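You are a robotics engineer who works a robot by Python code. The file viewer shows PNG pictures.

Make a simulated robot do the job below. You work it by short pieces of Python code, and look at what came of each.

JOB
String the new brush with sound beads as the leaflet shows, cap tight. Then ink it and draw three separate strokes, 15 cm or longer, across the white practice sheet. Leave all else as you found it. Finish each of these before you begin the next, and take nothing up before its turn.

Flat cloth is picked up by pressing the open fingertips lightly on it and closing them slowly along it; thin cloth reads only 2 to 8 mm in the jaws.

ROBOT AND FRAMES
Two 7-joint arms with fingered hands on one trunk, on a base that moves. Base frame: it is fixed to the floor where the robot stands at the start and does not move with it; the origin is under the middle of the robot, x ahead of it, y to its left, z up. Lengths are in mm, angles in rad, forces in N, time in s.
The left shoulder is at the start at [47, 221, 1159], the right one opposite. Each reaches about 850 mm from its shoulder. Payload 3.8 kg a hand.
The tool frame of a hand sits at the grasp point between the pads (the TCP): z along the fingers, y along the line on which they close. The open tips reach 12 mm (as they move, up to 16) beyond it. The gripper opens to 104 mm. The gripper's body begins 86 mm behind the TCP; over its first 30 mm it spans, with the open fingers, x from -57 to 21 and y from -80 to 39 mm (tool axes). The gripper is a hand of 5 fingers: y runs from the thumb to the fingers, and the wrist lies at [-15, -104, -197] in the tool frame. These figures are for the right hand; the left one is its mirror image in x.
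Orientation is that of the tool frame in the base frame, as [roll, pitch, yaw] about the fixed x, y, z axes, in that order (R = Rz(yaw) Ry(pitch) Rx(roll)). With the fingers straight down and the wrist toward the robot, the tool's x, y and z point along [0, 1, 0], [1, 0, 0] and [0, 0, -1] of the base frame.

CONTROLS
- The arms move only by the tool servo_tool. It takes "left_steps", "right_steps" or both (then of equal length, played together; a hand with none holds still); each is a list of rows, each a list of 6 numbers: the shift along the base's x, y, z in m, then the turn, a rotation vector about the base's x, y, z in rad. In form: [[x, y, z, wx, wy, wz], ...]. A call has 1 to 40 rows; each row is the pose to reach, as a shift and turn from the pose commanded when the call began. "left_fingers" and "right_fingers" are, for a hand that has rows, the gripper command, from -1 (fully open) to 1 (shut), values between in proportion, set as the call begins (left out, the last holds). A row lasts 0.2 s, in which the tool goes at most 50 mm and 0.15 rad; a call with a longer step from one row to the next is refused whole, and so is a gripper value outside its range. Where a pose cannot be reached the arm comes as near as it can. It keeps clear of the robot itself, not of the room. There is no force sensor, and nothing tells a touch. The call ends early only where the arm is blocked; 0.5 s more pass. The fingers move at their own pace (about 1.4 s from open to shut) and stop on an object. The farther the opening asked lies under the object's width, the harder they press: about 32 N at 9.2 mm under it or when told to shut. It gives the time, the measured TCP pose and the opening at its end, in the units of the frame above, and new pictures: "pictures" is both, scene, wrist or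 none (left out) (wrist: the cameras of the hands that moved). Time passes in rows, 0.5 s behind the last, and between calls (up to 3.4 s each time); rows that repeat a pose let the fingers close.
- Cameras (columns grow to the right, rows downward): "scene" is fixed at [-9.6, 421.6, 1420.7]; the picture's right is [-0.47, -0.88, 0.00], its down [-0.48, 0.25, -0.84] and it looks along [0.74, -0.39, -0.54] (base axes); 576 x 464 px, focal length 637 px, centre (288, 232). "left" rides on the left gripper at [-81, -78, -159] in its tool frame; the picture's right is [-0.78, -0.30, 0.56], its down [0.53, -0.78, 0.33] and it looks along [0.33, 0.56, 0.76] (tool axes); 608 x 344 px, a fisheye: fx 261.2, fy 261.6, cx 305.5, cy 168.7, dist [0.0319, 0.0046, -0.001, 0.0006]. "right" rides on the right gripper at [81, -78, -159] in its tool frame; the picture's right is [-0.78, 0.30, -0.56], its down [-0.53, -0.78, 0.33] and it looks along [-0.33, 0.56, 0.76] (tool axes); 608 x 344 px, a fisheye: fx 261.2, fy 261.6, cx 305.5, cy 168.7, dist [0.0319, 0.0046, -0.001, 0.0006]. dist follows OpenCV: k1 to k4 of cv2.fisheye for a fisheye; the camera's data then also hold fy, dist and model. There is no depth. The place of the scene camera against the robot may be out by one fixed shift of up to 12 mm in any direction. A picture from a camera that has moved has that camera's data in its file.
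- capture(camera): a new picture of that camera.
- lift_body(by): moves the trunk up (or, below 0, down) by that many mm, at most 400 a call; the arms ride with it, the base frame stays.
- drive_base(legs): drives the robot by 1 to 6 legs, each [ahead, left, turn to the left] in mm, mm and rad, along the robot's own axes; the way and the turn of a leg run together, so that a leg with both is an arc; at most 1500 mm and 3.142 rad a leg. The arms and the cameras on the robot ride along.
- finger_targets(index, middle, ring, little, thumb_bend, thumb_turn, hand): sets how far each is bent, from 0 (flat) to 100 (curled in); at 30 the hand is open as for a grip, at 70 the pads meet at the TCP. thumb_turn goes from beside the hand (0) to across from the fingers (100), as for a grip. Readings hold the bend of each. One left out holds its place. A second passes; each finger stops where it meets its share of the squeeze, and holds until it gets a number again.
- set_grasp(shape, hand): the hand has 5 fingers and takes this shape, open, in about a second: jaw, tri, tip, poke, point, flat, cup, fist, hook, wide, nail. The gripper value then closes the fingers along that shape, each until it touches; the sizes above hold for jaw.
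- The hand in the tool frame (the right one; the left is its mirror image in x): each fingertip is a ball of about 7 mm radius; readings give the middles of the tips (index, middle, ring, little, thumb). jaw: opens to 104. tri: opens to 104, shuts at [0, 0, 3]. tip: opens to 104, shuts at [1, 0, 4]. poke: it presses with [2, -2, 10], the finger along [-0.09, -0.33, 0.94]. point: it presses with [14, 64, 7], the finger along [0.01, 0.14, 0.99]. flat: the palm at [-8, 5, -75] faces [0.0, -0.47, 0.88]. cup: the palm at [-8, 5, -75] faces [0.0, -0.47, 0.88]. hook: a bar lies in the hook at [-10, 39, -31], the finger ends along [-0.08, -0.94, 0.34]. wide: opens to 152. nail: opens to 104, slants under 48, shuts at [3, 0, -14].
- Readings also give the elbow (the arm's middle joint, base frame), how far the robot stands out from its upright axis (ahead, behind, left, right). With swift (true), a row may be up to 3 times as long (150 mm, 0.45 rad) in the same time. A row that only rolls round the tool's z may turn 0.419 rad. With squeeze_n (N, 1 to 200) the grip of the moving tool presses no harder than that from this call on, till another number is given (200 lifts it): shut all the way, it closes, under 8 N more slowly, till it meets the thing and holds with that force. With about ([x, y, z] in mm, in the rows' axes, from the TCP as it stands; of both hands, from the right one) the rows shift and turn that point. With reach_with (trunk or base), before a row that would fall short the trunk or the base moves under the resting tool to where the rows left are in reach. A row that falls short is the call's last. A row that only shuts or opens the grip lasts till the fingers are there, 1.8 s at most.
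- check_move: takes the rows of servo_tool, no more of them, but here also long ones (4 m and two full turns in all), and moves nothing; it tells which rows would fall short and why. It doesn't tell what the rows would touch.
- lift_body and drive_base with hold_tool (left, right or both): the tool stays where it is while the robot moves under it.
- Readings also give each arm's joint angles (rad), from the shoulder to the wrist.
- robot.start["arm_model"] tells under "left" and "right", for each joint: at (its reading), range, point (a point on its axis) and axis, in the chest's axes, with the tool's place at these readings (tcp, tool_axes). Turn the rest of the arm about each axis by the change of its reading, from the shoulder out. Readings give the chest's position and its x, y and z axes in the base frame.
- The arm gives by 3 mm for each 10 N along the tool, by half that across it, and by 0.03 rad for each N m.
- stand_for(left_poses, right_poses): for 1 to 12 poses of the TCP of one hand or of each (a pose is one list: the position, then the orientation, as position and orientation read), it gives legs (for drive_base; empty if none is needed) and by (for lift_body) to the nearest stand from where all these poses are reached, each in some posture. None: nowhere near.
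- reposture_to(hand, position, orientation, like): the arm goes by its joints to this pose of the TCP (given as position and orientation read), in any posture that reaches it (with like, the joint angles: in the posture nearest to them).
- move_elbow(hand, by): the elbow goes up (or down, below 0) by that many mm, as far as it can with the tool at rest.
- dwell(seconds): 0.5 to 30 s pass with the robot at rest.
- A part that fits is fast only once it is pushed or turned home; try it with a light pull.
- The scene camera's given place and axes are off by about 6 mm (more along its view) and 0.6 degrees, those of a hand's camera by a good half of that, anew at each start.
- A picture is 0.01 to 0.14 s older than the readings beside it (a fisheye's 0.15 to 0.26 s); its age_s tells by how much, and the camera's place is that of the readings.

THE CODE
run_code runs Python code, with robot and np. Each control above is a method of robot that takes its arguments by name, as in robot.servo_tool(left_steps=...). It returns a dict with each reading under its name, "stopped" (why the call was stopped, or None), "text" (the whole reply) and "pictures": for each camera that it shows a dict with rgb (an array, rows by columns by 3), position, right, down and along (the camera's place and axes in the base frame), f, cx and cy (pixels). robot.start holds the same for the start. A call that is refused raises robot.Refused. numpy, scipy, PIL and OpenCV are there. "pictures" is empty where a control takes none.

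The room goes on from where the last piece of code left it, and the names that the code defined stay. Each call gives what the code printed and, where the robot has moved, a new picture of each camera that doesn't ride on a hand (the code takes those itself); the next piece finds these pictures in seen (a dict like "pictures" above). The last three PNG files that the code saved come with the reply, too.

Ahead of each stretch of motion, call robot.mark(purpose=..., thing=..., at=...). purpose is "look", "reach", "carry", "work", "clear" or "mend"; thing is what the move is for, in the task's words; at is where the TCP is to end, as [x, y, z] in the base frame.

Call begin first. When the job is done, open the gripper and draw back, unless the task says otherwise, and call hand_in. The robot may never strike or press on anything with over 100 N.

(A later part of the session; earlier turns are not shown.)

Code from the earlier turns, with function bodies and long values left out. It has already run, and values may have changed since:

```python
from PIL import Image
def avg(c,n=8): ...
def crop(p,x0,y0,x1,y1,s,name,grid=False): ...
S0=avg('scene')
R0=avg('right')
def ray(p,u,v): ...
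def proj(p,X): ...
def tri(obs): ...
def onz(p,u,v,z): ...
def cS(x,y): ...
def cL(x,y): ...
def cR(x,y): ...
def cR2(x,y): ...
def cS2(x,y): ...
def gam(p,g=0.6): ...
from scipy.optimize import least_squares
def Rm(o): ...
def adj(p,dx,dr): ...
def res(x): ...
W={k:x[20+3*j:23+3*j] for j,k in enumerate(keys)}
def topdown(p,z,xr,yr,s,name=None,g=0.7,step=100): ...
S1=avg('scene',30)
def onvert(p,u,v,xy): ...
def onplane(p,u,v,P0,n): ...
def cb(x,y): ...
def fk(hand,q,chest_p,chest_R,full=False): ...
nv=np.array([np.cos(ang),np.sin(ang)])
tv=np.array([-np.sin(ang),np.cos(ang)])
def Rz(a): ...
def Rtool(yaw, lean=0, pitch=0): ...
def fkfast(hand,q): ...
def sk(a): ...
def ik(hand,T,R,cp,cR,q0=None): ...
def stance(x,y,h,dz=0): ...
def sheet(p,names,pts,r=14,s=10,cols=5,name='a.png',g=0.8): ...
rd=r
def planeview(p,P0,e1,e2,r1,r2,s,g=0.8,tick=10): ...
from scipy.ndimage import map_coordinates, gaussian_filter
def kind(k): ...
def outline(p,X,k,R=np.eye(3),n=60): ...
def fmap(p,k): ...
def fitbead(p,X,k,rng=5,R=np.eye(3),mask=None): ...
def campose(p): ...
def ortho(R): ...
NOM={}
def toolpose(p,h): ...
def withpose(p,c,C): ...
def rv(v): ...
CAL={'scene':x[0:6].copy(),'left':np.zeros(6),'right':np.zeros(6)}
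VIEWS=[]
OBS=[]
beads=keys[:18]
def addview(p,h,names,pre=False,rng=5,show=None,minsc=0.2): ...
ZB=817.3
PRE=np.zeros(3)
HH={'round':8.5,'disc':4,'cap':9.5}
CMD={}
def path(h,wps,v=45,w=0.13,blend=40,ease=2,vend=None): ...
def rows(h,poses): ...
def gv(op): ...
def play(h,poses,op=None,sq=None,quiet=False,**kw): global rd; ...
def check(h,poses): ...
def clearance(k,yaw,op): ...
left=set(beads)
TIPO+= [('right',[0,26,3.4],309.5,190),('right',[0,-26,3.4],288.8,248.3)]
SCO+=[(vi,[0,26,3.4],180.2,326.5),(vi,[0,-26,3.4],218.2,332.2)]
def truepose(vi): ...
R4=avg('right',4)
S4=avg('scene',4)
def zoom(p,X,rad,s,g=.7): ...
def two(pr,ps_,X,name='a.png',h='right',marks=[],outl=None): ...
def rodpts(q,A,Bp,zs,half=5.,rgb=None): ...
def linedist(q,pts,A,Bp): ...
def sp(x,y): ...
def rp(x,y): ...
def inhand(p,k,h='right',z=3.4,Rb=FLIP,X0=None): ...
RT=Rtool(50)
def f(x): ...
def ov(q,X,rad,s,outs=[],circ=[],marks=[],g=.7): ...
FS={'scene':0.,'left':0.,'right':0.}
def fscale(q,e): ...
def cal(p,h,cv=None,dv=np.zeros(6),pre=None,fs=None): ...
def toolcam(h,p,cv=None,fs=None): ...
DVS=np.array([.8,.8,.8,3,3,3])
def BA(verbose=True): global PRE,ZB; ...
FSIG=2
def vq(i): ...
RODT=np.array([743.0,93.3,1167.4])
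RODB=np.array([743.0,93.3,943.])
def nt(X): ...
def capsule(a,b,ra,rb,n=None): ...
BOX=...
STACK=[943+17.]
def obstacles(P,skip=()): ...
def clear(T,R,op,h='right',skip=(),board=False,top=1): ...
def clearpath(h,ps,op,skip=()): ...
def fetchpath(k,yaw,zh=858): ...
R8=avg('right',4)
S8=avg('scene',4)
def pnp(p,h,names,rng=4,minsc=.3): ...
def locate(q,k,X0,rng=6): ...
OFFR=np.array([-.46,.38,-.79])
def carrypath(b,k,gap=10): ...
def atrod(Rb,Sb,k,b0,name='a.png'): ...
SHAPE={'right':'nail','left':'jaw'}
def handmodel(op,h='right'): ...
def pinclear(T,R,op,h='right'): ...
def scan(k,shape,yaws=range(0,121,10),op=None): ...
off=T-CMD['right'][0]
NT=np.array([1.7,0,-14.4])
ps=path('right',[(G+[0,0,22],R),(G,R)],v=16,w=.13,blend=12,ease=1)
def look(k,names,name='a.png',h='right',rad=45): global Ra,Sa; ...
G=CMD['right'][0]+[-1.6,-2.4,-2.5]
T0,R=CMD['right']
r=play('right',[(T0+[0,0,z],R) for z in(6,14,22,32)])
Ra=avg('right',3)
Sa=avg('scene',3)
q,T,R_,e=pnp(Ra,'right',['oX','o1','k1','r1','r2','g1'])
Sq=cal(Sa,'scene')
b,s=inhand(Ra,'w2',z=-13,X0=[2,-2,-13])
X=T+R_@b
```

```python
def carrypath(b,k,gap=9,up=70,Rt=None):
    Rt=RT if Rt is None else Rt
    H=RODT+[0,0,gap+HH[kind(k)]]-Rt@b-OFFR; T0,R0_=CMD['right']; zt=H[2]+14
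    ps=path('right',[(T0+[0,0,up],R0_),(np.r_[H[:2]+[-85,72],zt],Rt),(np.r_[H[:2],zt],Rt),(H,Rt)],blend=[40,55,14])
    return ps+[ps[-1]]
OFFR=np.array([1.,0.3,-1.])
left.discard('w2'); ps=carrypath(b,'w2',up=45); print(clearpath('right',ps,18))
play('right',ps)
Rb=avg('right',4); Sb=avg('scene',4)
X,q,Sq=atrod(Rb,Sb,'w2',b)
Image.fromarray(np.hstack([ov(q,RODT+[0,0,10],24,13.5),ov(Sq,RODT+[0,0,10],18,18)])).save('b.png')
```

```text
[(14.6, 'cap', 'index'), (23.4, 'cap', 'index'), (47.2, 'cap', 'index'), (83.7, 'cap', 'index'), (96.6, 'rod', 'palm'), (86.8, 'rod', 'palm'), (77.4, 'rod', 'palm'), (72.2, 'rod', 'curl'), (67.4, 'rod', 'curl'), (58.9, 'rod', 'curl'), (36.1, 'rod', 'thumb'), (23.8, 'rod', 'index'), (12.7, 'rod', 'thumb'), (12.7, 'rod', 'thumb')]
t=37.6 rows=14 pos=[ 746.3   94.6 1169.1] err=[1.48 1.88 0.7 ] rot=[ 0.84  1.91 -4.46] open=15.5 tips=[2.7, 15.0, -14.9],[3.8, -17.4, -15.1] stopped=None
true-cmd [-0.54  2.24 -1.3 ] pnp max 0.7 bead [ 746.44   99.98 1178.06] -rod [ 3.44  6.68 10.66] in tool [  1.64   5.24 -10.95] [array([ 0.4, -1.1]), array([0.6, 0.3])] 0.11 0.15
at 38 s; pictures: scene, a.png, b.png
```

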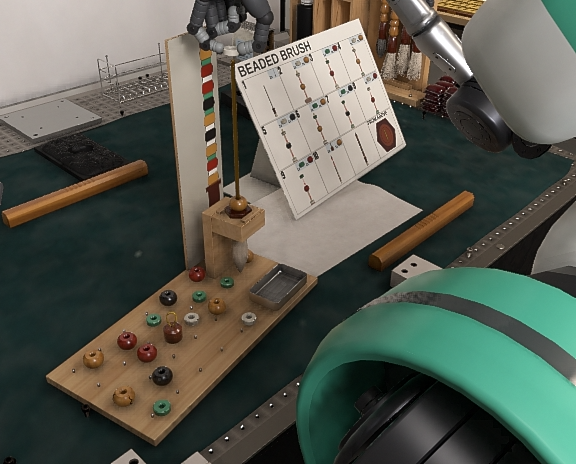

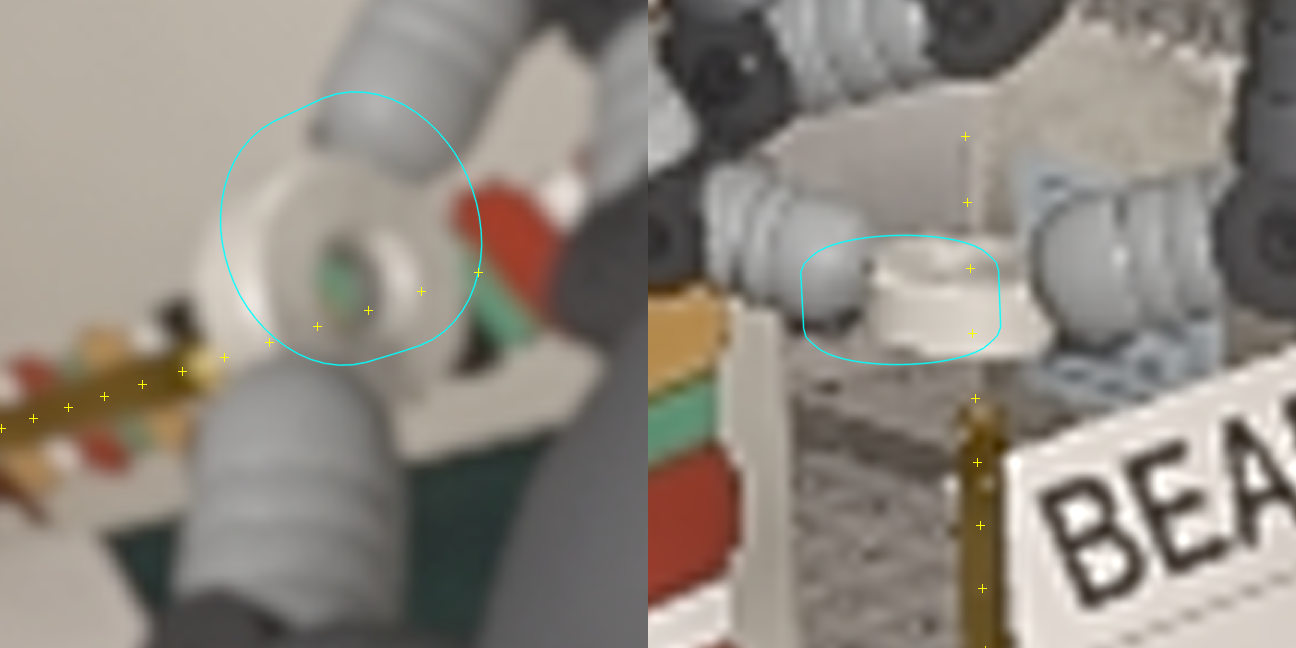

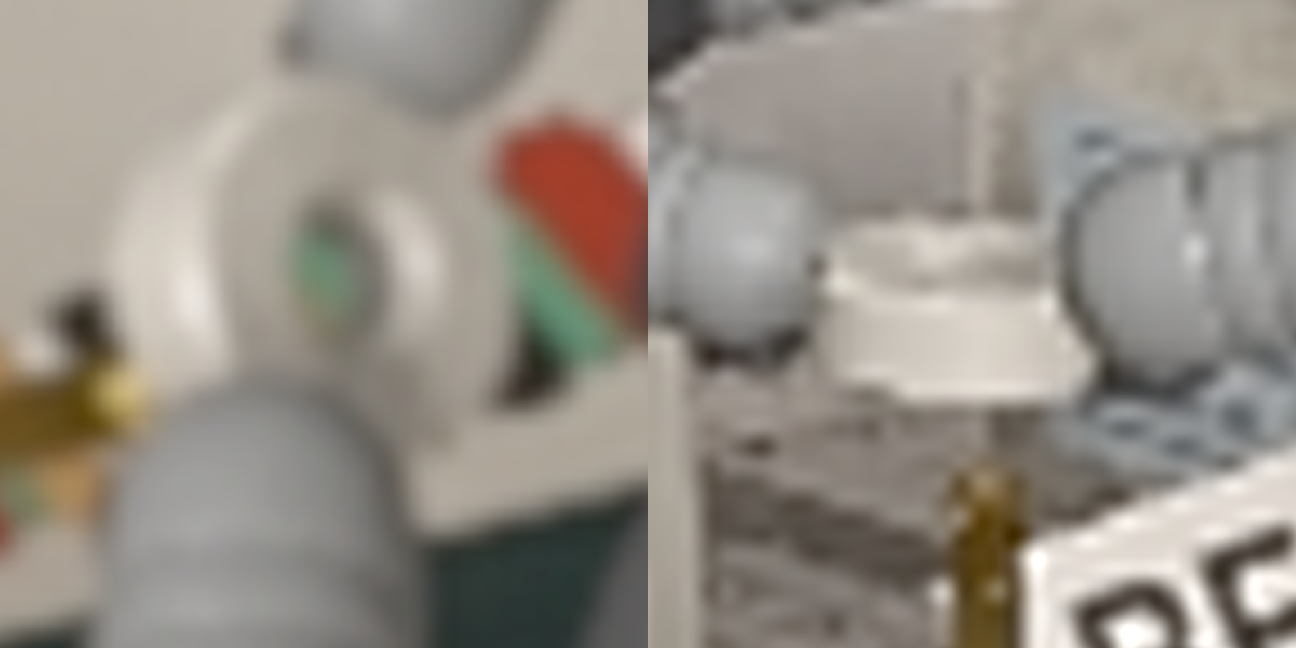

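```python
def click(q,Sq,C,a,b_,ra=24,sa=13.5,rs=18,ss=18):
    u1=proj(q,C)+(np.array(a)-ra*sa)/sa; u2=proj(Sq,C)+(np.array(b_)-[2*ra*sa,0]-rs*ss)/ss
    return tri([(q,*u1),(Sq,*u2)]),u1,u2
(X,er),u1,u2=click(q,Sq,RODT+[0,0,10],(327,268),(957,309)); print(X,X-RODT,er)
(Xr,er),_,_=click(q,Sq,RODT+[0,0,10],(120,398),(986,484)); print('rod highlight',Xr,Xr-RODT,er)
ps2=rodpts(Sq,RODB,RODT,np.arange(975,1165,8)); print(np.round(linedist(Sq,ps2,RODB,RODT),1))
```

```text
[ 742.27   95.44 1179.26] [-0.73  2.14 11.86] [array([-0.4,  1. ]), array([-0.5, -0.2])]
rod highlight [ 737.1    93.81 1167.11] [-5.9   0.51 -0.29] [array([ 0.6, -1.8]), array([1.1, 0.4])]
[ 0.2  0.2  0.4  0.3  0.1  0.1 -0.1  0.2  0.  -0.3 -0.1  0.6  0.2 -0.1 -0.6 -0.3 -0.2  0.7 -0.5 -0.3 -0.6 -0.1  0.1  0. ]
at 38 s; pictures: none, as the robot has not moved
```

```python
def insert(d,depth,h='right'):
    H0,R=CMD[h]; c=H0+[d[0],d[1],0]; zs=[2.5]+list(np.linspace(7,depth,max(2,int((depth-7)/6)+1)))
    return play(h,[(c-[0,0,z],R) for z in zs])
Hsave=CMD['right'][0].copy()
insert([.8,-2.1],22)
Rc_=avg('right',3); Sc_=avg('scene',3)
two(Rc_,Sc_,RODT-[0,0,10],marks=[RODT])
```

```text
t=38.9 rows=4 pos=[ 747.1   88.5 1148.1] err=[ 1.48 -2.12  1.7 ] rot=[ 0.84  1.91 -4.46] open=15.4 tips=[2.7, 15.0, -14.9],[1.8, -16.5, -13.9] stopped=None
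at 39 s; pictures: scene, a.png
```

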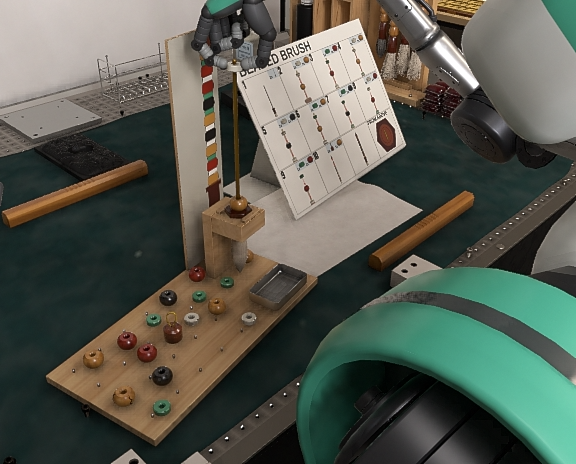

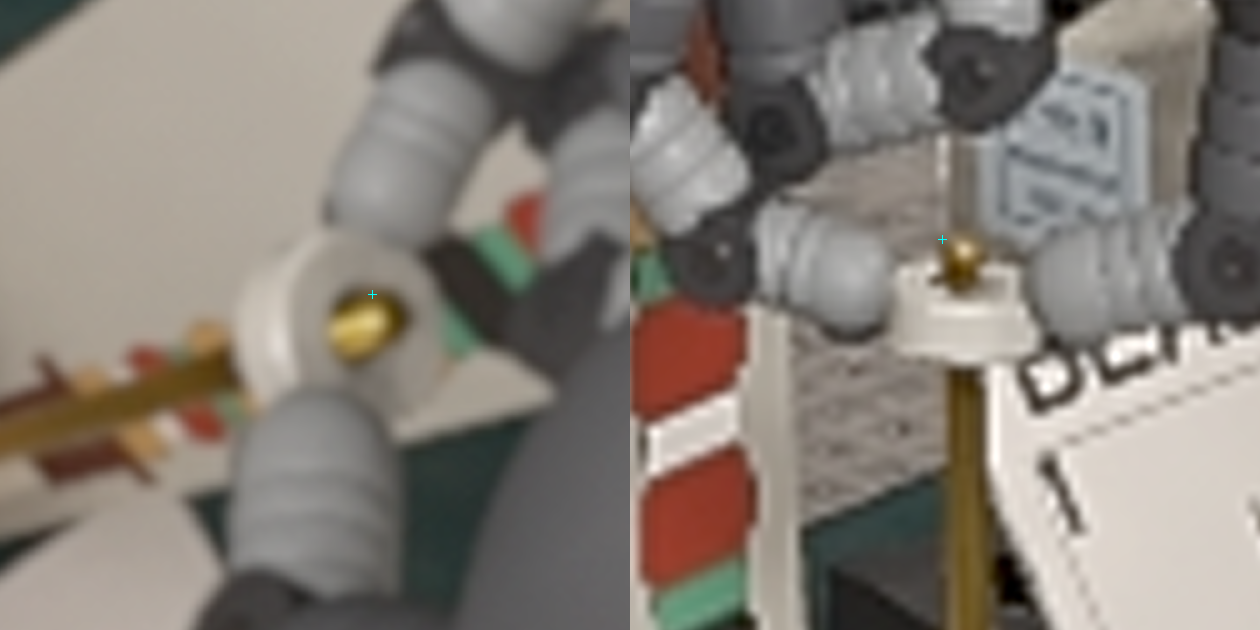

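```python
Wnow={k:W[k].copy() for k in W}
W['w2']=np.array([623.2,174.9,824.1])
SCO[:]=[s_ for s_ in SCO if s_[0] not in(5,6)]
for i in(5,6,7): VIEWS[i]['loose']=4
v8=addview(R4,'right',['oX','o1','k1','r1','r2','g1','w3'])
v9=addview(R8,'right',['oX','o1','k1','r1','r2','g1'])
v10=addview(Rb,'right',[k for k in left if k not in('o4','g4')])
# fingertips in the scene for these views
c=proj(cal(S4,'scene'),Wnow['o2'])
Sq8=cal(S8,'scene')
SCO.append((v9,[0,23.8,3.6],40+748/4.5-.5,245+320/4.5-.5,.6)); SCO.append((v9,[0,-23.8,3.2],40+891/4.5-.5,245+358/4.5-.5,.6))
c=proj(Sq,RODT+[0,0,10]); SCO.append((v10,[2.7,15,-14.9],c[0]+(742-972)/18,c[1]+(252-324)/18,.6)); SCO.append((v10,[3,-17.4,-15.1],c[0]+(1158-972)/18,c[1]+(272-324)/18,.6))
import re,types
_DVS=DVS
def BA(verbose=True,zprior=(818.1,.7)):
    global ZB,PRE
    nV=len(VIEWS); hs=['scene','left','right']
    x0=np.concatenate([CAL['scene'],CAL['left'],CAL['right'],PRE,[ZB],[FS[h] for h in hs]]+[v.get('dv',np.zeros(6)) for v in VIEWS]+[W[k][:2] for k in beads])
    o1=25; o2=o1+6*nV
    byv=[[o for o in OBS if o[0]==i] for i in range(nV)]
    TP=[toolpose(v['p'],v['h']) if v['h']!='scene' else None for v in VIEWS]
    def un(x):
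        return {'scene':x[:6],'left':x[6:12],'right':x[12:18]},{k:np.r_[x[o2+2*j:o2+2*j+2],x[21]+HH[kind(k)]] for j,k in enumerate(beads)},dict(zip(hs,x[22:25]))
    def res(x,det=False):
        cv,Wd,fs=un(x); r=[x[:3]/8,x[3:6]/7,x[6:9]/2.2,x[9:12]/4,x[12:15]/2.2,x[15:18]/4,x[18:21]/[2,2,2],x[22:25]/FSIG,[(x[21]-zprior[0])/zprior[1]]]; D=[]; D2=[]
        for i,v in enumerate(VIEWS):
            dv=x[o1+6*i:o1+6*i+6]; r.append(dv/DVS/v.get('loose',1))
            if not byv[i]: D.append(0); continue
            q=cal(v['p'],v['h'],cv[v['h']],dv,x[18:21] if v['pre'] else None,fs[v['h']])
            e=proj(q,np.array([Wd[o[1]] for o in byv[i]]))-np.array([o[2:4] for o in byv[i]]); D.append(np.sqrt(np.mean(e**2)))
            r.append((e/np.array([o[4] for o in byv[i]])[:,None]).ravel())
        tc={h:toolcam(h,R0,cv[h],fs[h]) for h in hs[1:]}
        for h,X,u,v in TIPO: r.append((proj(tc[h],X)-[u,v])/1.0)
        q=cal(S0,'scene',cv['scene'],fs=fs['scene'])
        for vi,X,u,v,*sg in SCO:
            V=VIEWS[vi]; T,R=TP[vi]; dv=x[o1+6*vi:o1+6*vi+6]; Xw=T+dv[:3]+rv(dv[3:])@R@np.array(X,float)
            if V['pre']: Xw=Rz(x[20]/1000)@Xw+[x[18],x[19],0]
            D2.append(proj(q,Xw)-[u,v]); r.append(D2[-1]/(sg[0] if sg else 1.0))
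        return (D,D2) if det else np.concatenate(r)
    s=least_squares(res,x0,loss='soft_l1',f_scale=2,max_nfev=15); xx=s.x; cv,Wd,fs=un(xx)
    for h in cv: CAL[h]=cv[h].copy(); FS[h]=float(fs[h])
    PRE=xx[18:21].copy(); ZB=xx[21]
    for i,v in enumerate(VIEWS): v['dv']=xx[o1+6*i:o1+6*i+6].copy()
    for k in beads: W[k]=Wd[k]
    if verbose:
        D,D2=res(xx,True)
        print('cost',s.cost,'rms',np.array(D),'\nCAL',CAL,FS,'PRE',PRE,'ZB',ZB); print('sco',np.round(D2,1).tolist())
        print('dv',np.array([v['dv'] for v in VIEWS[1:]]))
BA()
Sc=cal(S1,'scene'); R2q=vq(3); Rq=vq(6)
s=least_squares(lambda x:f(np.r_[x,x]),[748,91],loss='soft_l1',f_scale=.3); print('vertical',s.x); print('tip',onvert(Sc,*cb(388,222),s.x))
print('disc',tri([(vq(v10),*u1),(cal(Sb,'scene'),*u2)]))
for k in ['o1','g1','r3','g4','o4','r2']: print(k,W[k]-Wnow[k])
```

```text
8 oX[0.1 2.5] o1[0.2 1.6] k1[0.6 2.7] r1[0.3 1.9] r2[-0.3  2.3] g1[0.5 2.8] w3[0.6 1.8]
9 oX[-0.5  0.9] o1[-0.1  0.4] k1[-0.2  1.1] r1[-0.1  0.7] r2[-0.6  0.8] g1[-0.6  0.8]
10 k2[-0.1  0.3] r2[-0.6 -0. ] w1[-0.5  0.3] cap[-0.9 -0.5] w3[-0.7  0.5] k1[-0.4 -0. ] o1[-0.3 -0.2] r1[-0.5 -0. ] g3[-0.3  0.3] g1[-0.9 -0.2] oX[-0.6 -0.3] r3[-0.2  0.4] o3[-0.   0.4] g2[-0.4 -0. ]
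cost 64.88394930415421 rms [0.19 0.24 0.2  0.25 0.28 0.11 0.15 0.05 0.15 0.08 0.15] 
CAL {'scene': array([ 2.65, -4.66,  4.68, -7.37,  5.04, -7.52]), 'left': array([ 0.29, -3.94, -1.44,  0.12,  3.45, -4.13]), 'right': array([0.9 , 0.61, 0.3 , 0.87, 0.95, 0.69])} {'scene': 0.044323086421173774, 'left': -0.03174269614865617, 'right': -0.05470422970311027} PRE [-0.87 -0.14 -0.06] ZB 817.9739520681256
sco [[0.2, 0.2], [0.2, 0.1], [-0.2, -0.4], [0.6, 0.2], [0.1, 0.2], [-0.7, 0.2], [-0.3, 1.3], [0.3, 0.4], [-0.2, 0.3], [-0.7, -0.6], [0.6, -0.0]]
dv [[-0.09  0.05  0.25  0.71 -0.17  0.48]
 [-0.04 -0.07  0.27  1.68  0.59 -0.89]
 [-0.26 -0.78 -0.32 -2.09  2.39  0.02]
 [-0.18 -0.05  0.05  0.86 -0.11  1.1 ]
 [-0.11 -0.35 -0.14  1.39  0.34 -2.48]
 [ 0.78 -1.66  4.11  7.36  0.66  1.57]
 [ 0.57  0.07  0.11 -0.75  0.98  0.21]
 [-0.29  1.12  0.17  1.79  0.37 -1.68]
 [ 0.55  0.05  0.21 -0.8   0.6   0.3 ]
 [ 0.23 -0.03 -0.79 -0.14 -2.29  0.9 ]]
vertical [745.33  92.12]
tip [ 745.17   91.75 1166.29]
disc (array([ 743.07,   94.81, 1178.7 ]), [array([-0.4,  1. ]), array([-0.6, -0.2])])
o1 [ 1.46 -0.14 -2.13]
g1 [ 0.89 -0.34 -2.13]
r3 [ 1.89 -0.98 -2.13]
g4 [ 1.64 -1.05 -2.13]
o4 [ 1.77 -1.16 -2.13]
r2 [ 1.1  -0.43 -2.13]
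at 39 s; pictures: none, as the robot has not moved
```

```python
RODT=np.array([745.3,92.0,1166.3]); RODB=np.array([745.3,92.0,942.]); rod=RODT[:2].copy(); rod3=np.r_[rod,0]
PINS=np.array([onz(Sc,*cS(*q_)[1:],ZB+2.5) for q_ in [(293,700),(422,592),(543,492),(757,313),(552,662),(669,555),(779,459),(880,370),(563,852),(688,734),(802,623),(910,520),(1008,427),(298,523),(420,432),(534,344)]]+[onz(Sc,161.5/2.2,815/2.2,ZB+2.5),np.r_[rod+7*nv+156*tv,ZB+2.5]])
STACK[0]=942+25
scan('r2','tip',range(55,90,5)); scan('r1','tip',range(0,100,10))
robot.mark(purpose='clear',thing='first white disc, let go on the rod',at=[*map(float,CMD['right'][0])])
r=robot.set_grasp(shape='tip',hand='right'); SHAPE['right']='tip'; print(r['right_position'],CMD['right'][0],r['right_fingertips'])
```

```text
r2 55:0r1/3 60:3r1/2 65:5r1/2 70:8r1/2 75:9cap/1 80:7cap/-1 85:4cap/-1
r1 0:-2r2/-3 10:-6r2/0 20:-8r2/4 30:-8r2/8 40:-6r2/4 50:-2r2/0 60:2r2/-3 70:7r2/-3 80:5o1/-0 90:1o1/4
[745.5, 89.8, 1147.4] [ 745.62   90.62 1146.4 ] [[0.2, 55.1, 3.5], [-8.4, -3.8, -48.3], [-25.0, -6.6, -58.9], [-35.5, -7.8, -65.3], [-0.3, -56.7, 2.8]]
at 40 s; pictures: scene
```

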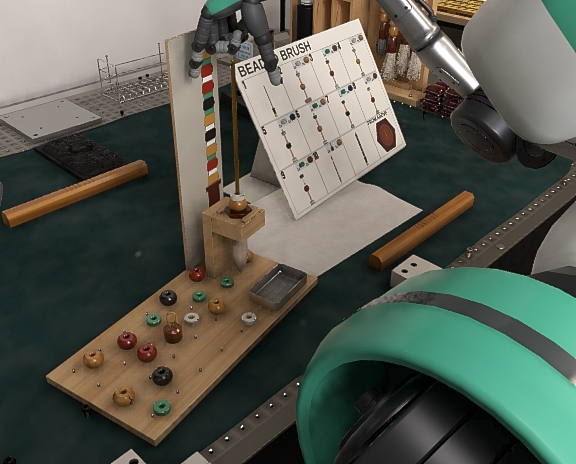

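```python
OFF=np.array([0.5,-1.,-.5])
def fetch(k,yaw,op,zh=852,rise=22,thing='',Rg=None):
    R=Rtool(yaw) if Rg is None else Rg; tipm=np.array([1.7,0,-14.4]) if SHAPE['right']=='nail' else np.array([0,0,3.4])
    Hv=np.r_[W[k][:2]-OFF[:2],zh-3.4]-R@tipm; T0,R0_=CMD['right']
    ps=[(T0+[0,0,3],R0_)]
    sv=CMD['right']; CMD['right']=list(ps[0])
    ps+=path('right',[(T0+R0_@np.array([25,0,-rise]),R0_),(T0+R0_@np.array([130,0,-rise+8]),R0_),(Hv+[0,0,75],R),(Hv,R)],blend=[15,55,45]); CMD['right']=sv
    ps.append(ps[-1])
    c=clearpath('right',ps,op+10); print('clear',min(c[2:]),c[:2]); assert min(c[2:])[0]>4
    ch=check('right',ps); assert ch.startswith('every'),ch
    robot.mark(purpose='reach',thing=thing,at=[*map(float,W[k][:2]),829.])
    play('right',ps,op=op)
    X,T,R_=look(k,[j for j in left if j!=k and j!='w4' and visible(j,k)])
    return X,T,R_
def visible(j,k,h='right'):
    T,R=CMD[h]; A,nm=handmodel(35,h); P=A[:,:3]@R.T+T; c=T+R@NOM[h][0]; m=nm!='cam'; P=P[m]; r_=A[m,3]
    d=W[j]-c; L=np.linalg.norm(d); d/=L; v=P-c; al=v@d; dist=np.linalg.norm(v-al[:,None]*d,axis=1)
    if np.any((dist<r_+13*al/L+1)&(al>0)&(al<L)): return False
    S=c+np.linspace(0,1,60)[:-3,None]*(W[j]-c)
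    return all(v_.min()>6 for kk,v_ in obstacles(S,skip=(j,)).items() if kk in BOX or kk=='hair')
X,T,R_=fetch('r2',72,36,thing='first red bead')
```

```text
clear (16.4, 'cap', 'thumb') [(6.1, 'rod', 'curl'), (9.1, 'rod', 'curl')]
t=43.4 rows=15 pos=[633.5 281.2 851.1] err=[-0.96 -0.06 -0.9 ] rot=[ 1.01  1.78 -0.43] open=36.0 tips=[0.0, 25.2, 4.5],[-1.1, -26.2, 3.0] stopped=None
{'k2': 0.1, 'w1': 0.2, 'k1': 0.1, 'g1': 0.2, 'oX': 0.3} true-cmd [-2.13 -0.49 -1.81] bead [634.86 280.47 826.47] 0.61 in tool [-2.64  0.5  23.71] tip heights [np.float64(27.7), np.float64(29.2)]
at 43 s; pictures: scene, a.png
```

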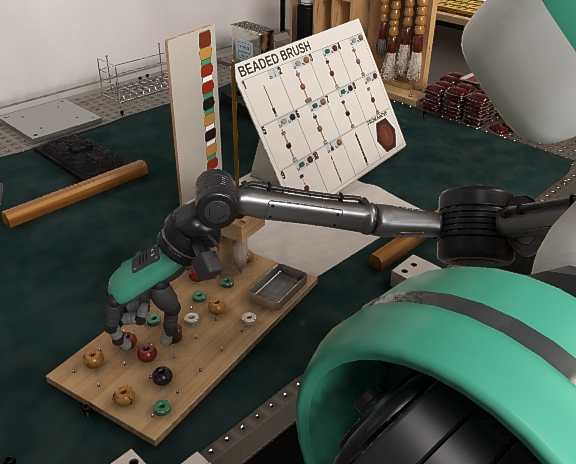

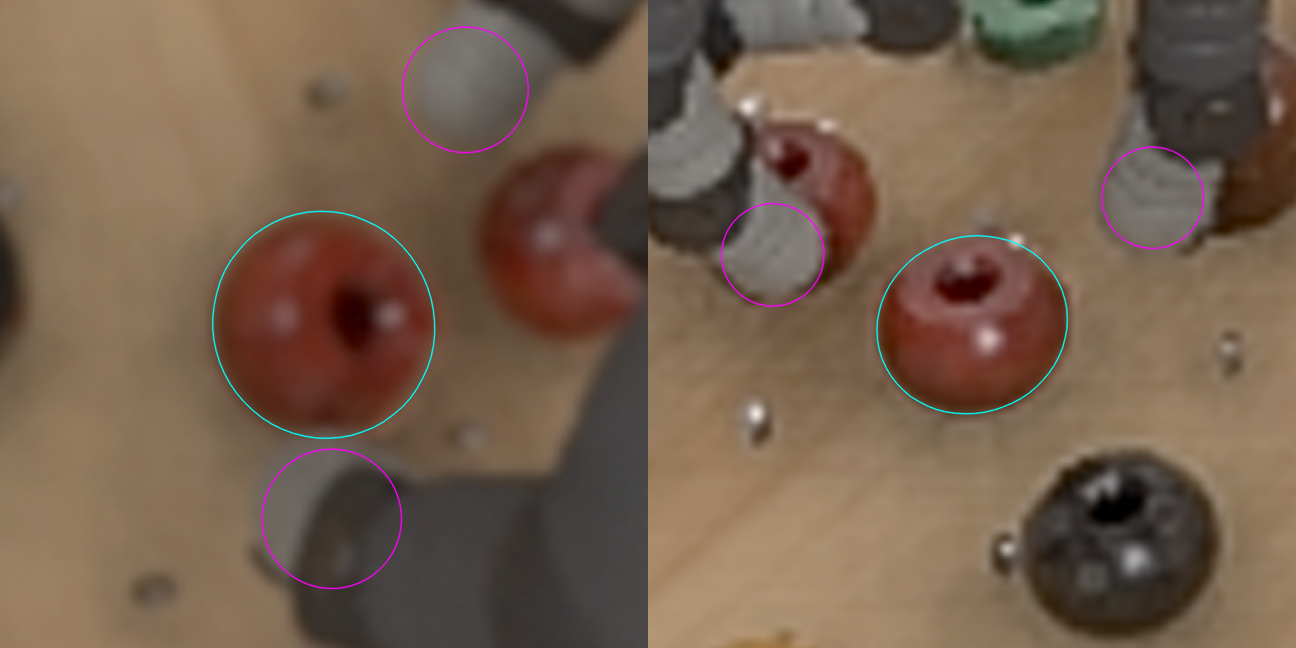

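```python
def grab(k,X,T,htip=8.,sq=8,h='right',Rg=None):
    off=T-CMD[h][0]; R=CMD[h][1]; tipm=np.array([2.2,-.8,-14.6]) if SHAPE[h]=='nail' else np.array([0,-.5,3.4])
    G=np.r_[X[:2],ZB+htip]-R@tipm-off; H0=CMD[h][0]
    d=H0[2]-G[2]
    play(h,[(np.r_[G[:2]*.7+H0[:2]*.3,H0[2]-.25*d],R),(G+[0,0,.35*d],R),(G+[0,0,.1*d],R),(G,R)],quiet=True)
    r=play(h,[(G,R)],op=0,sq=sq); W[k]=X
    return r
OFFR=np.array([0.,-.5,-.5])
def carry(k,b,thing,gap=8,up=60,slow=False,wait=True):
    global Rb,Sb
    left.discard(k); H=RODT+[0,0,gap+HH[kind(k)]]-RT@b-OFFR; T0,R0_=CMD['right']; zt=H[2]+32
    ps=[(T0+[0,0,z],R0_) for z in((6,14) if slow else (6,))]; sv=CMD['right']; CMD['right']=list(ps[-1])
    ps+=path('right',[(T0+[0,0,up],R0_),(np.r_[H[:2]+[-85,72],zt],RT),(np.r_[H[:2],zt],RT),(H+[0,0,9],RT)],blend=[35,55,16]); CMD['right']=sv
    ps+=[(H+[0,0,2],RT),(H,RT),(H,RT)]
    c=clearpath('right',ps,24); print('clear',min(c[1:-3])); assert min(c[1:-3])[0]>2
    robot.mark(purpose='carry',thing=thing,at=[745.,92.,float(H[2]-25)])
    r=play('right',ps)
    Rb=avg('right',4); Sb=avg('scene',4)
    return atrod(Rb,Sb,k,b)
r=grab('r2',X,T)
Ra=avg('right',2); b,s=inhand(Ra,'r2'); print(b,s)
assert r['right_opening']>18
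X,q,Sq=carry('r2',b,'first red bead onto the rod')
```

```text
t=46.0 rows=1 pos=[637.  279.8 830.3] err=[-0.15 -1.64 -0.88] rot=[ 1.01  1.78 -1.43] open=21.5 tips=[0.0, 17.9, 3.5],[0.4, -18.3, 2.3] stopped=None
[0.98 1.18 3.4 ] 0.5648635800921379
clear (9.5, 'r1', 'index')
t=49.8 rows=18 pos=[ 746.2   90.8 1187.1] err=[ 0.91 -0.17  0.4 ] rot=[0.7  3.32 2.54] open=21.3 tips=[0.0, 17.9, 3.5],[-1.0, -18.1, 2.7] stopped=None
true-cmd [0.65 0.53 0.35] pnp max 0.4 bead [ 748.13   91.2  1180.04] -rod [ 2.83 -0.8  13.74] in tool [-1.89  1.17  7.01] [array([-0.6,  1.5]), array([-0.9, -0.4])] 0.67 0.75
at 50 s; pictures: scene, a.png
```

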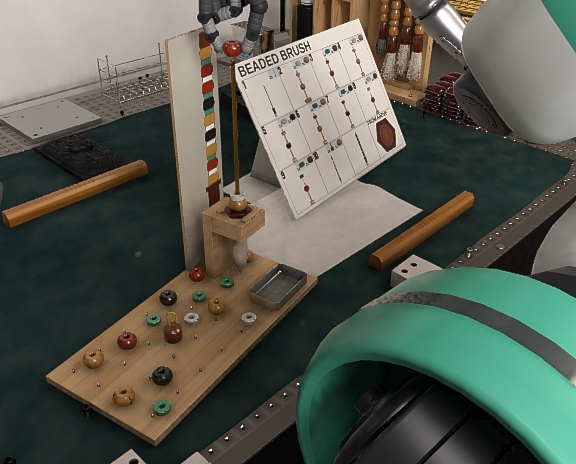

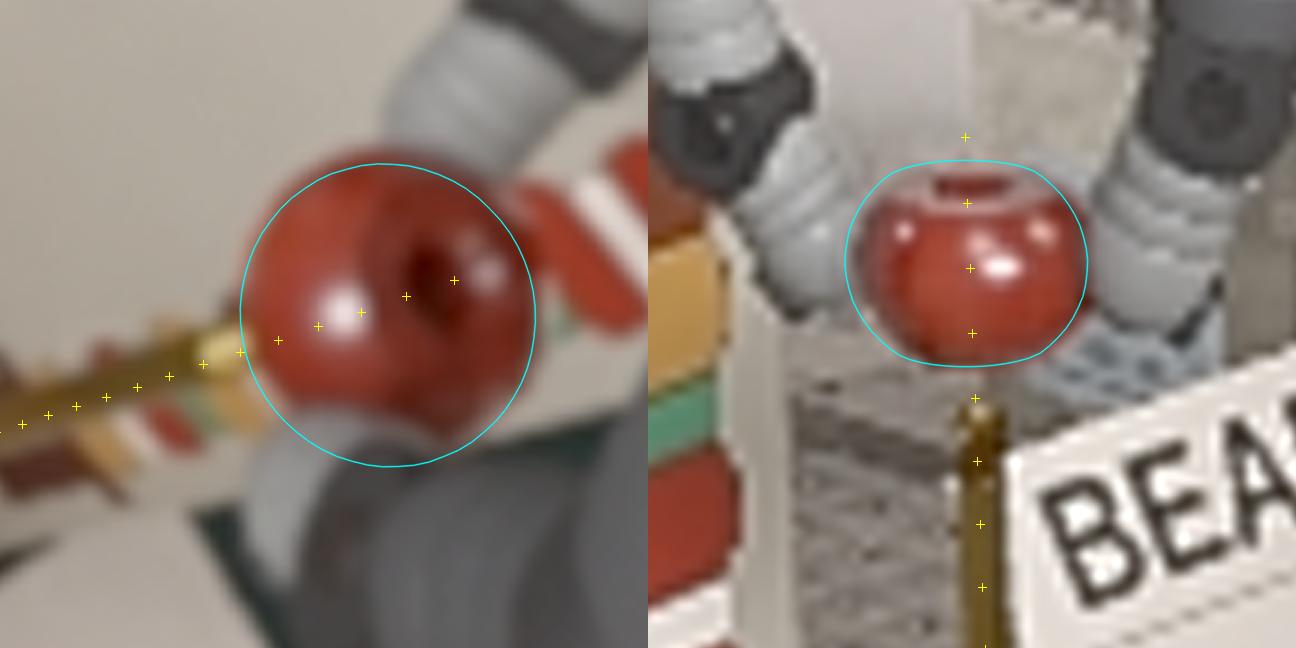

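```python
def rodpts2(q,zs):
    I=q['rgb'].astype(float)+4; F=np.clip(np.log(I[...,1]/I[...,2])-.65,0,.45); out=[]
    for z in zs:
        X=np.r_[rod,z]; u=proj(q,X); tg=proj(q,X+[0,0,1])-u; tg/=np.linalg.norm(tg); nr=np.array([tg[1],-tg[0]])
        wpx=q['f']/np.linalg.norm(X-q['position']); ss=np.arange(-6*wpx-1.5,6*wpx+1.5,.1)
        pr=np.mean([map_coordinates(F,[u[1]+ss*nr[1]+j*tg[1],u[0]+ss*nr[0]+j*tg[0]],order=1,mode='nearest') for j in(-1,0,1)],0)
        if pr.max()<.2 or max(pr[0],pr[-1])>.12: continue
        out.append((z,*(u+nr*(pr@ss)/pr.sum()),pr.sum()*.1/pr.max()/wpx))
    return np.array(out).reshape(-1,4)
def atrod(Rb,Sb,k,b0,name='a.png',h='right',u1=None,u2=None,Rbead=np.eye(3)):
    Sq=cal(Sb,'scene'); q=cal(Rb,h); T0,R0_=toolpose(Rb,h); U=[]; Xs=[]
    for j in left:
        if j=='w4' or not visible(j,k,h): continue
        o,_=outline(q,W[j],j)
        if o[:,0].min()<3 or o[:,1].min()<3 or o[:,0].max()>604 or o[:,1].max()>340 or np.linalg.norm(o-[305,169],axis=1).max()>296: continue
        uv,s=fitbead(q,W[j],j,3)
        if s>.3: U.append(uv); Xs.append(W[j])
    U=np.array(U).reshape(-1,2); Xs=np.array(Xs).reshape(-1,3)
    zs=np.arange(STACK[0]+25,1156,5.); ph=rodpts2(q,zs); psn=rodpts2(Sq,np.arange(max(1100,STACK[0]+8),1160,5.))
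    X=T0+R0_@b0; a1,a2=u1,u2; s1=s2=9
    for it in range(2):
        if a1 is None: u1,s1=fitbead(toolcam(h,Rb),b0 if it==0 else b,k,3 if it==0 else 1,R=R0_.T@Rbead)
        if a2 is None: u2,s2=fitbead(Sq,X,k,3 if it==0 else 1,R=Rbead)
        def res(x):
            q=cal(Rb,h,None,x[:6]); X=T0+x[:3]+rv(x[3:6])@R0_@x[6:9]; top=RODT+[x[9],x[10],0]
            r=[x[:6]/DVS,(x[6:9]-b0)/[2,2,1.5],x[9:]/.5,((proj(q,Xs)-U)/.4).ravel(),(proj(q,X)-u1)/(.3 if s1>.3 else 30),(proj(Sq,X)-u2)/(.25 if s2>.3 else 30)]
            if len(ph): r.append(linedist(q,ph,RODB,top)/.6)
            if len(psn): r.append(linedist(Sq,psn,RODB,top)/.6)
            return np.concatenate(r)
        x=least_squares(res,np.r_[np.zeros(6),b0,0,0],loss='soft_l1',f_scale=1.5).x; b=x[6:9]
        T=T0+x[:3]; R=rv(x[3:6])@R0_; X=T+R@b; q=cal(Rb,h,None,x[:6]); top=RODT+[x[9],x[10],0]
    print('true-cmd',T-CMD[h][0],'rod lean',x[9:],'bead-rod',X-top,'in tool',b,'err',proj(q,X)-u1,proj(Sq,X)-u2,'scores',round(s1,2),round(s2,2),len(U),len(ph),len(psn))
    mk=[top-[0,0,z] for z in range(-28,70,7)]
    Image.fromarray(np.hstack([ov(q,RODT+[0,0,10],30,10.8,[(X,k,Rbead)],[],mk),ov(Sq,RODT+[0,0,10],22.5,14.4,[(X,k,Rbead)],[],mk)])).save(name)
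    return X-top,q,Sq
d,q,Sq=atrod(Rb,Sb,'r2',b,name='b.png')
if np.hypot(*d[:2])<3:
    insert(-d[:2],d[2]+12)
    Rc_=avg('right',3); Sc_=avg('scene',3); two(Rc_,Sc_,RODT-[0,0,10],marks=[RODT])
```

```text
true-cmd [ 0.07 -1.02 -0.94] rod lean [-0.15 -0.28] bead-rod [ 2.32 -1.21 13.59] in tool [-1.28  1.76  5.87] err [-0.13  0.15] [-0.19 -0.18] scores 0.66 0.75 13 13 12
t=51.2 rows=5 pos=[ 744.7   90.6 1158.9] err=[ 1.73 -1.57 -2.21] rot=[0.7  3.32 2.54] open=21.3 tips=[0.0, 17.9, 3.5],[-1.0, -18.1, 2.7] stopped=None
at 51 s; pictures: scene, b.png, a.png
```

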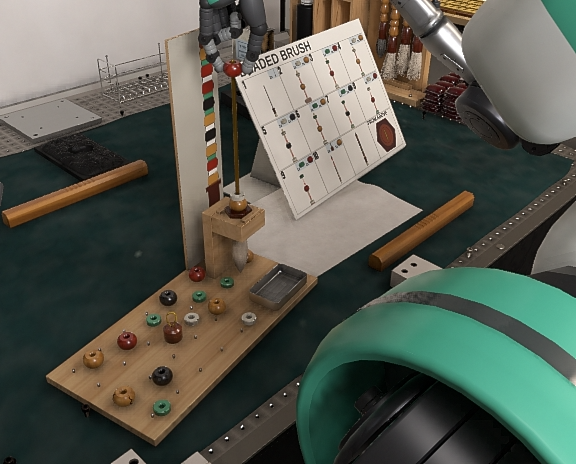

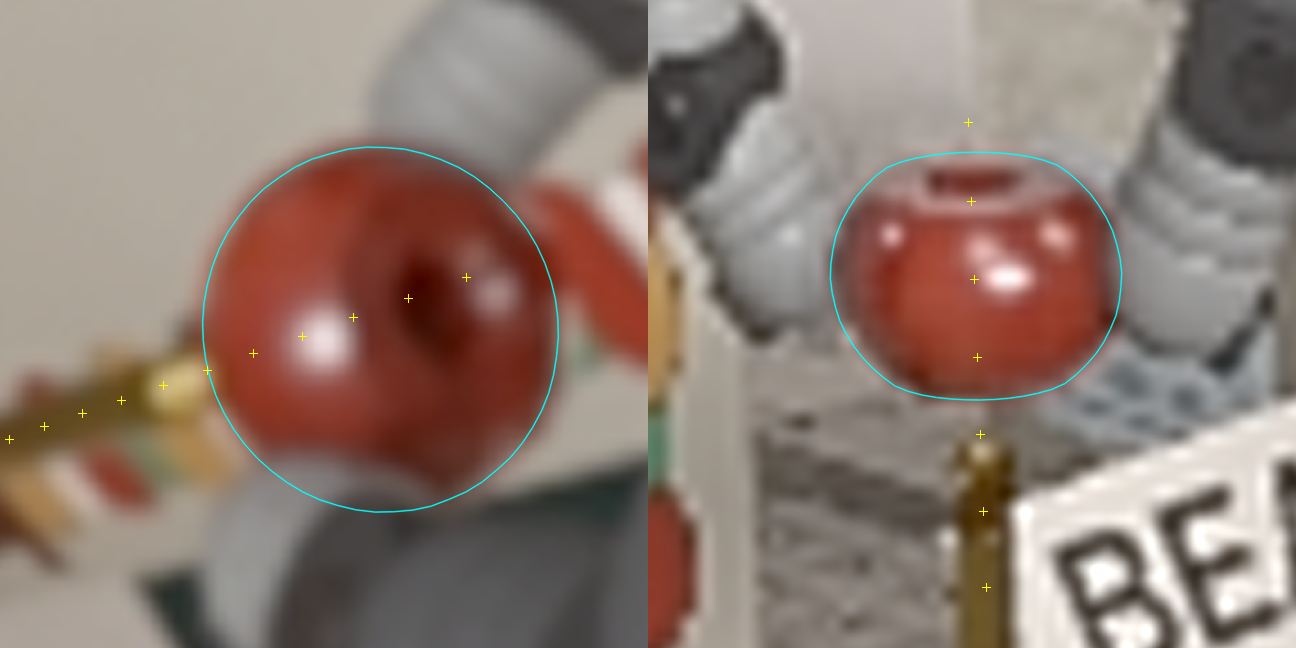

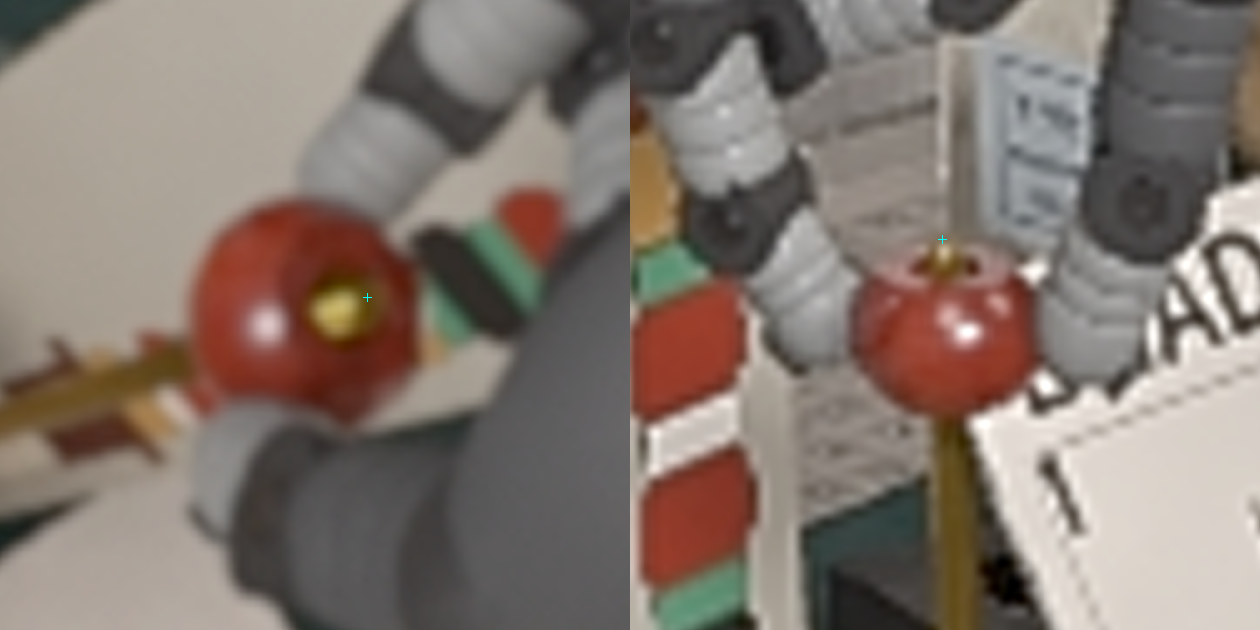

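```python
STACK[0]+=17
scan('g1','tip',range(0,121,10))
OFF=np.array([-.8,-.7,-.5])
X,T,R_=fetch('g1',50,32,thing='first green disc',zh=850)
```

```text
g1 0:4k1/9 10:9k1/11 20:6oX/13 30:3oX/12 40:1oX/10 50:1oX/8 60:3oX/5 70:7oX/3 80:12oX/1 90:16oX/-1 100:21oX/-3 110:17k1/-4 120:13k1/-3
clear (9.3, 'oX', 'index') [(16.5, 'rod', 'index'), (16.8, 'rod', 'index')]
t=55.3 rows=16 pos=[541.4 293.3 849.8] err=[ 1.31 -0.14 -0.2 ] rot=[0.7  3.32 2.54] open=30.3 tips=[-0.2, 24.5, 4.3],[0.6, -24.3, 2.2] stopped=None
Traceback (most recent call last):
  File "code41", line 10, in look
    q,T,R_,e=pnp(Ra,h,names); X,s=locate(q,k,W[k],3); Sq=cal(Sa,'scene')
             ~~~^^^^^^^^^^^^
  File "code33", line 10, in pnp
    s=least_squares(lambda d:np.r_[d/DVS,((proj(cal(p,h,None,d),X)-U)/.3).ravel()],np.zeros(6),loss='cauchy',f_scale=2)
  File "code33", line 10, in <lambda>
    s=least_squares(lambda d:np.r_[d/DVS,((proj(cal(p,h,None,d),X)-U)/.3).ravel()],np.zeros(6),loss='cauchy',f_scale=2)
                                           ~~~~^^^^^^^^^^^^^^^^^^^
  File "code3", line 12, in proj
    X=np.asarray(X,float); d=X-p['position']; x=d@p['right']; y=d@p['down']; z=d@p['along']
                             ~^~~~~~~~~~~~~~
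ValueError: operands could not be broadcast together with shapes (0,) (3,)
at 55 s; pictures: scene
```

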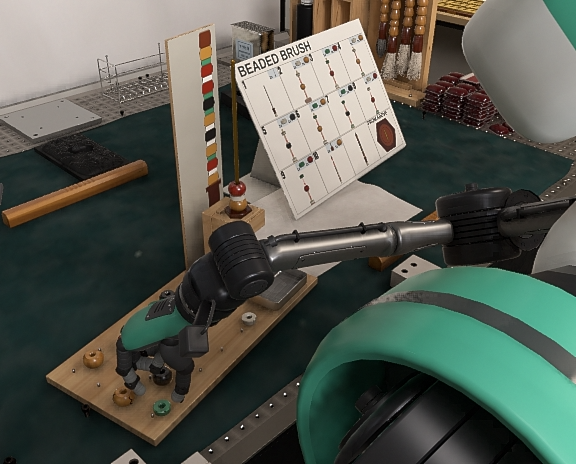

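```python
def look(k,names,name='a.png',h='right',rad=45):
    global Ra,Sa
    Ra=avg(h,3); Sa=avg('scene',3); Sq=cal(Sa,'scene')
    Xs,ss=locate(Sq,k,W[k],3)
    q,T,R_,e=pnp(Ra,h,list(names)+[k],minsc=.25); X,s=locate(q,k,W[k],3)
    tp=[(T+R_@np.array(rd[h+'_fingertips'][i]),7) for i in(0,4)]
    print(e,'true-cmd',T-CMD[h][0],'moved: scene',(Xs-W[k])[:2],round(ss,2),'hand',(X-W[k])[:2],round(s,2),'in tool',R_.T@(X-T),'tip heights',[float(round(t[0][2]-ZB,1)) for t in tp])
    Image.fromarray(np.hstack([ov(q,X,rad,324/rad,[(X,k)],tp),ov(Sq,X,rad*.75,432/rad,[(X,k)],tp)])).save(name)
    return X,T,R_
X,T,R_=look('g1',[],name='b.png')
off=T-CMD['right'][0]; R=Rtool(69); G=np.r_[X[:2]-off[:2]-(R@[0,-.5,0])[:2],827.6]
ps=path('right',[(G+[0,0,19],R),(G,R)],v=14,w=.14,blend=9,ease=1); ps.append(ps[-1]); print(clearpath('right',ps,32,skip=('g1',)))
if np.linalg.norm(X-W['g1'])<2:
    play('right',ps); X,T,R_=look('g1',[],rad=36)
```

```text
{'g1': 0.1} true-cmd [-1.43  0.46  0.63] moved: scene [ 0.03 -0.36] 0.63 hand [ 0.09 -0.02] 0.59 in tool [-1.48 -0.39 28.65] tip heights [28.3, 30.5]
[(12.9, 'oX', 'index'), (12.9, 'oX', 'index'), (12.5, 'oX', 'index'), (6.6, 'oX', 'index'), (4.2, 'oX', 'index'), (4.2, 'oX', 'index')]
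t=57.2 rows=6 pos=[542.1 292.9 830. ] err=[1.11 0.17 2.4 ] rot=[-2.21 -1.29 -3.08] open=30.4 tips=[-0.2, 24.5, 4.3],[0.6, -24.3, 2.2] stopped=None
{'g1': 0.1} true-cmd [ 0.54 -0.32  1.18] moved: scene [-0.21 -0.15] 0.63 hand [0.03 0.03] 0.56 in tool [ 2.19 -0.45  6.81] tip heights [6.5, 8.6]
at 57 s; pictures: scene, b.png, a.png
```

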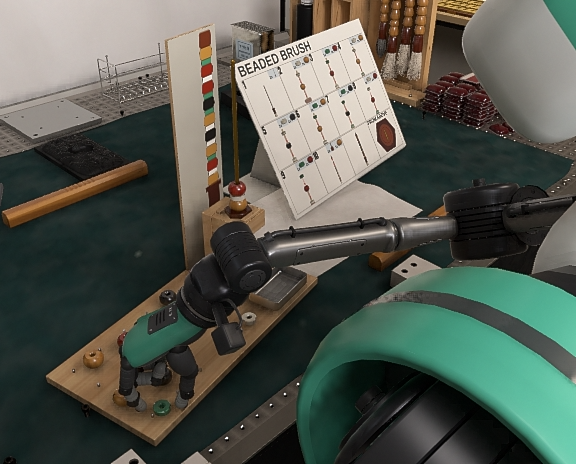

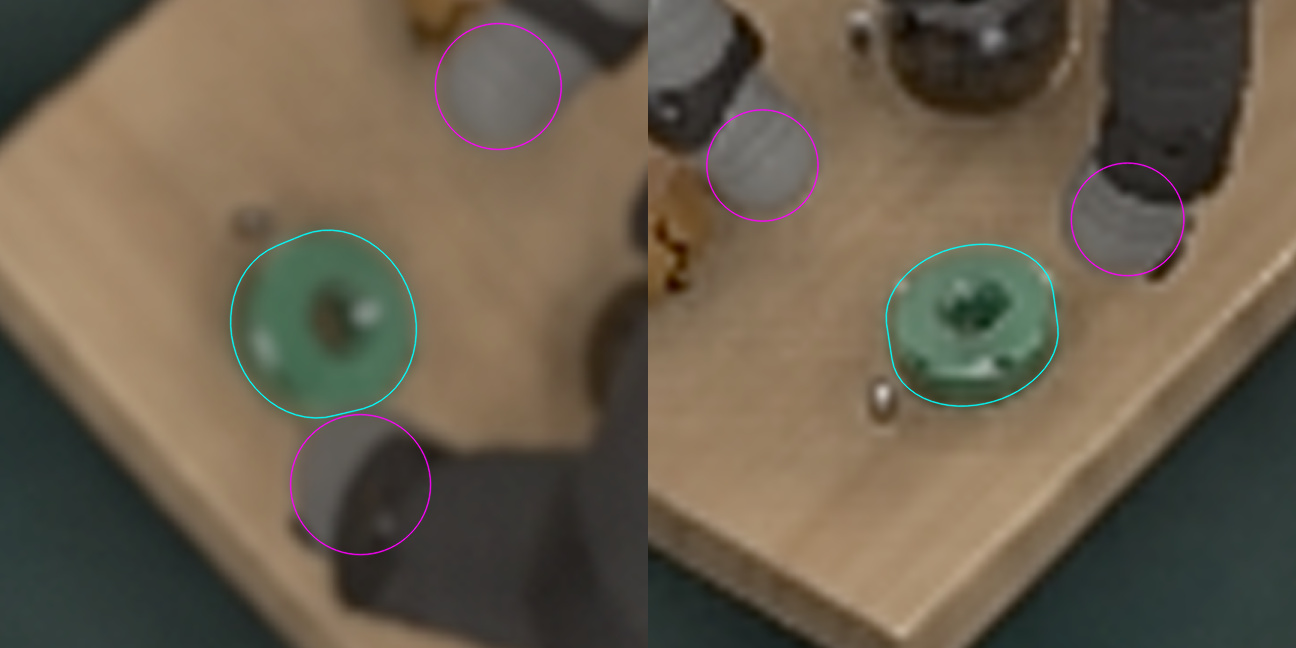

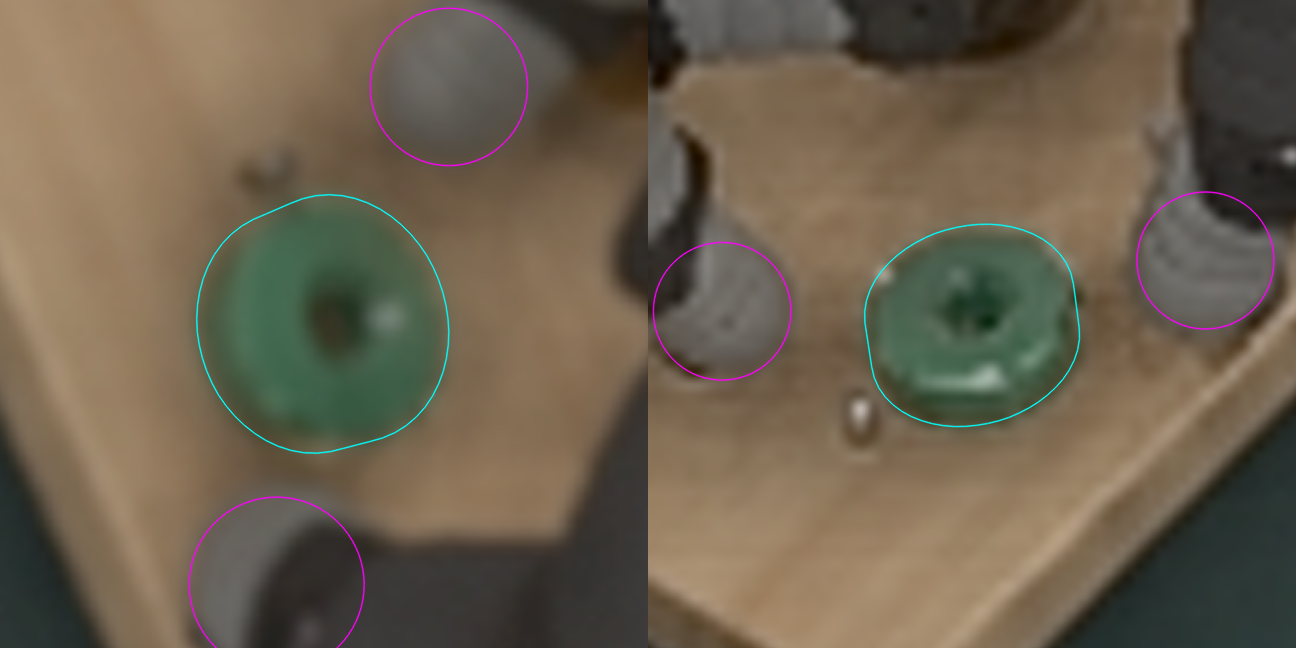

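```python
G,R=CMD['right']; G=G+R@np.array([1.8,0,0])
play('right',[(G,R)],quiet=True)
r=play('right',[(G,R)],op=0,sq=5)
robot.mark(purpose='carry',thing='first green disc onto the rod',at=[745.,92.,1160.])
r=play('right',[(G+[0,0,z],R) for z in(5,13,22,30,30)])
Ra=avg('right',3); Sa=avg('scene',3); b,s=inhand(Ra,'g1',z=6.5); print(b,s)
T,R_=toolpose(Ra,'right'); X=T+R_@b
Image.fromarray(np.hstack([ov(cal(Ra,'right'),X,36,9,[(X,'g1')]),ov(cal(Sa,'scene'),X,27,12,[(X,'g1')])])).save('a.png')
```

```text
t=58.6 rows=1 pos=[542.2 294.1 828.6] err=[2.89 0.73 1.  ] rot=[-0.55  0.21 -3.07] open=28.2 tips=[0.1, 17.1, 3.2],[-0.2, -17.4, 2.0] stopped=None
t=60.1 rows=5 pos=[542.  293.3 857.5] err=[ 2.69 -0.07 -0.1 ] rot=[-2.42  0.94 -5.07] open=6.0 tips=[1.4, 9.4, 3.9],[0.2, -9.4, 2.8] stopped=None
[ 10.09 -12.     6.5 ] 0.39512099317924515
at 60 s; pictures: scene, a.png
```

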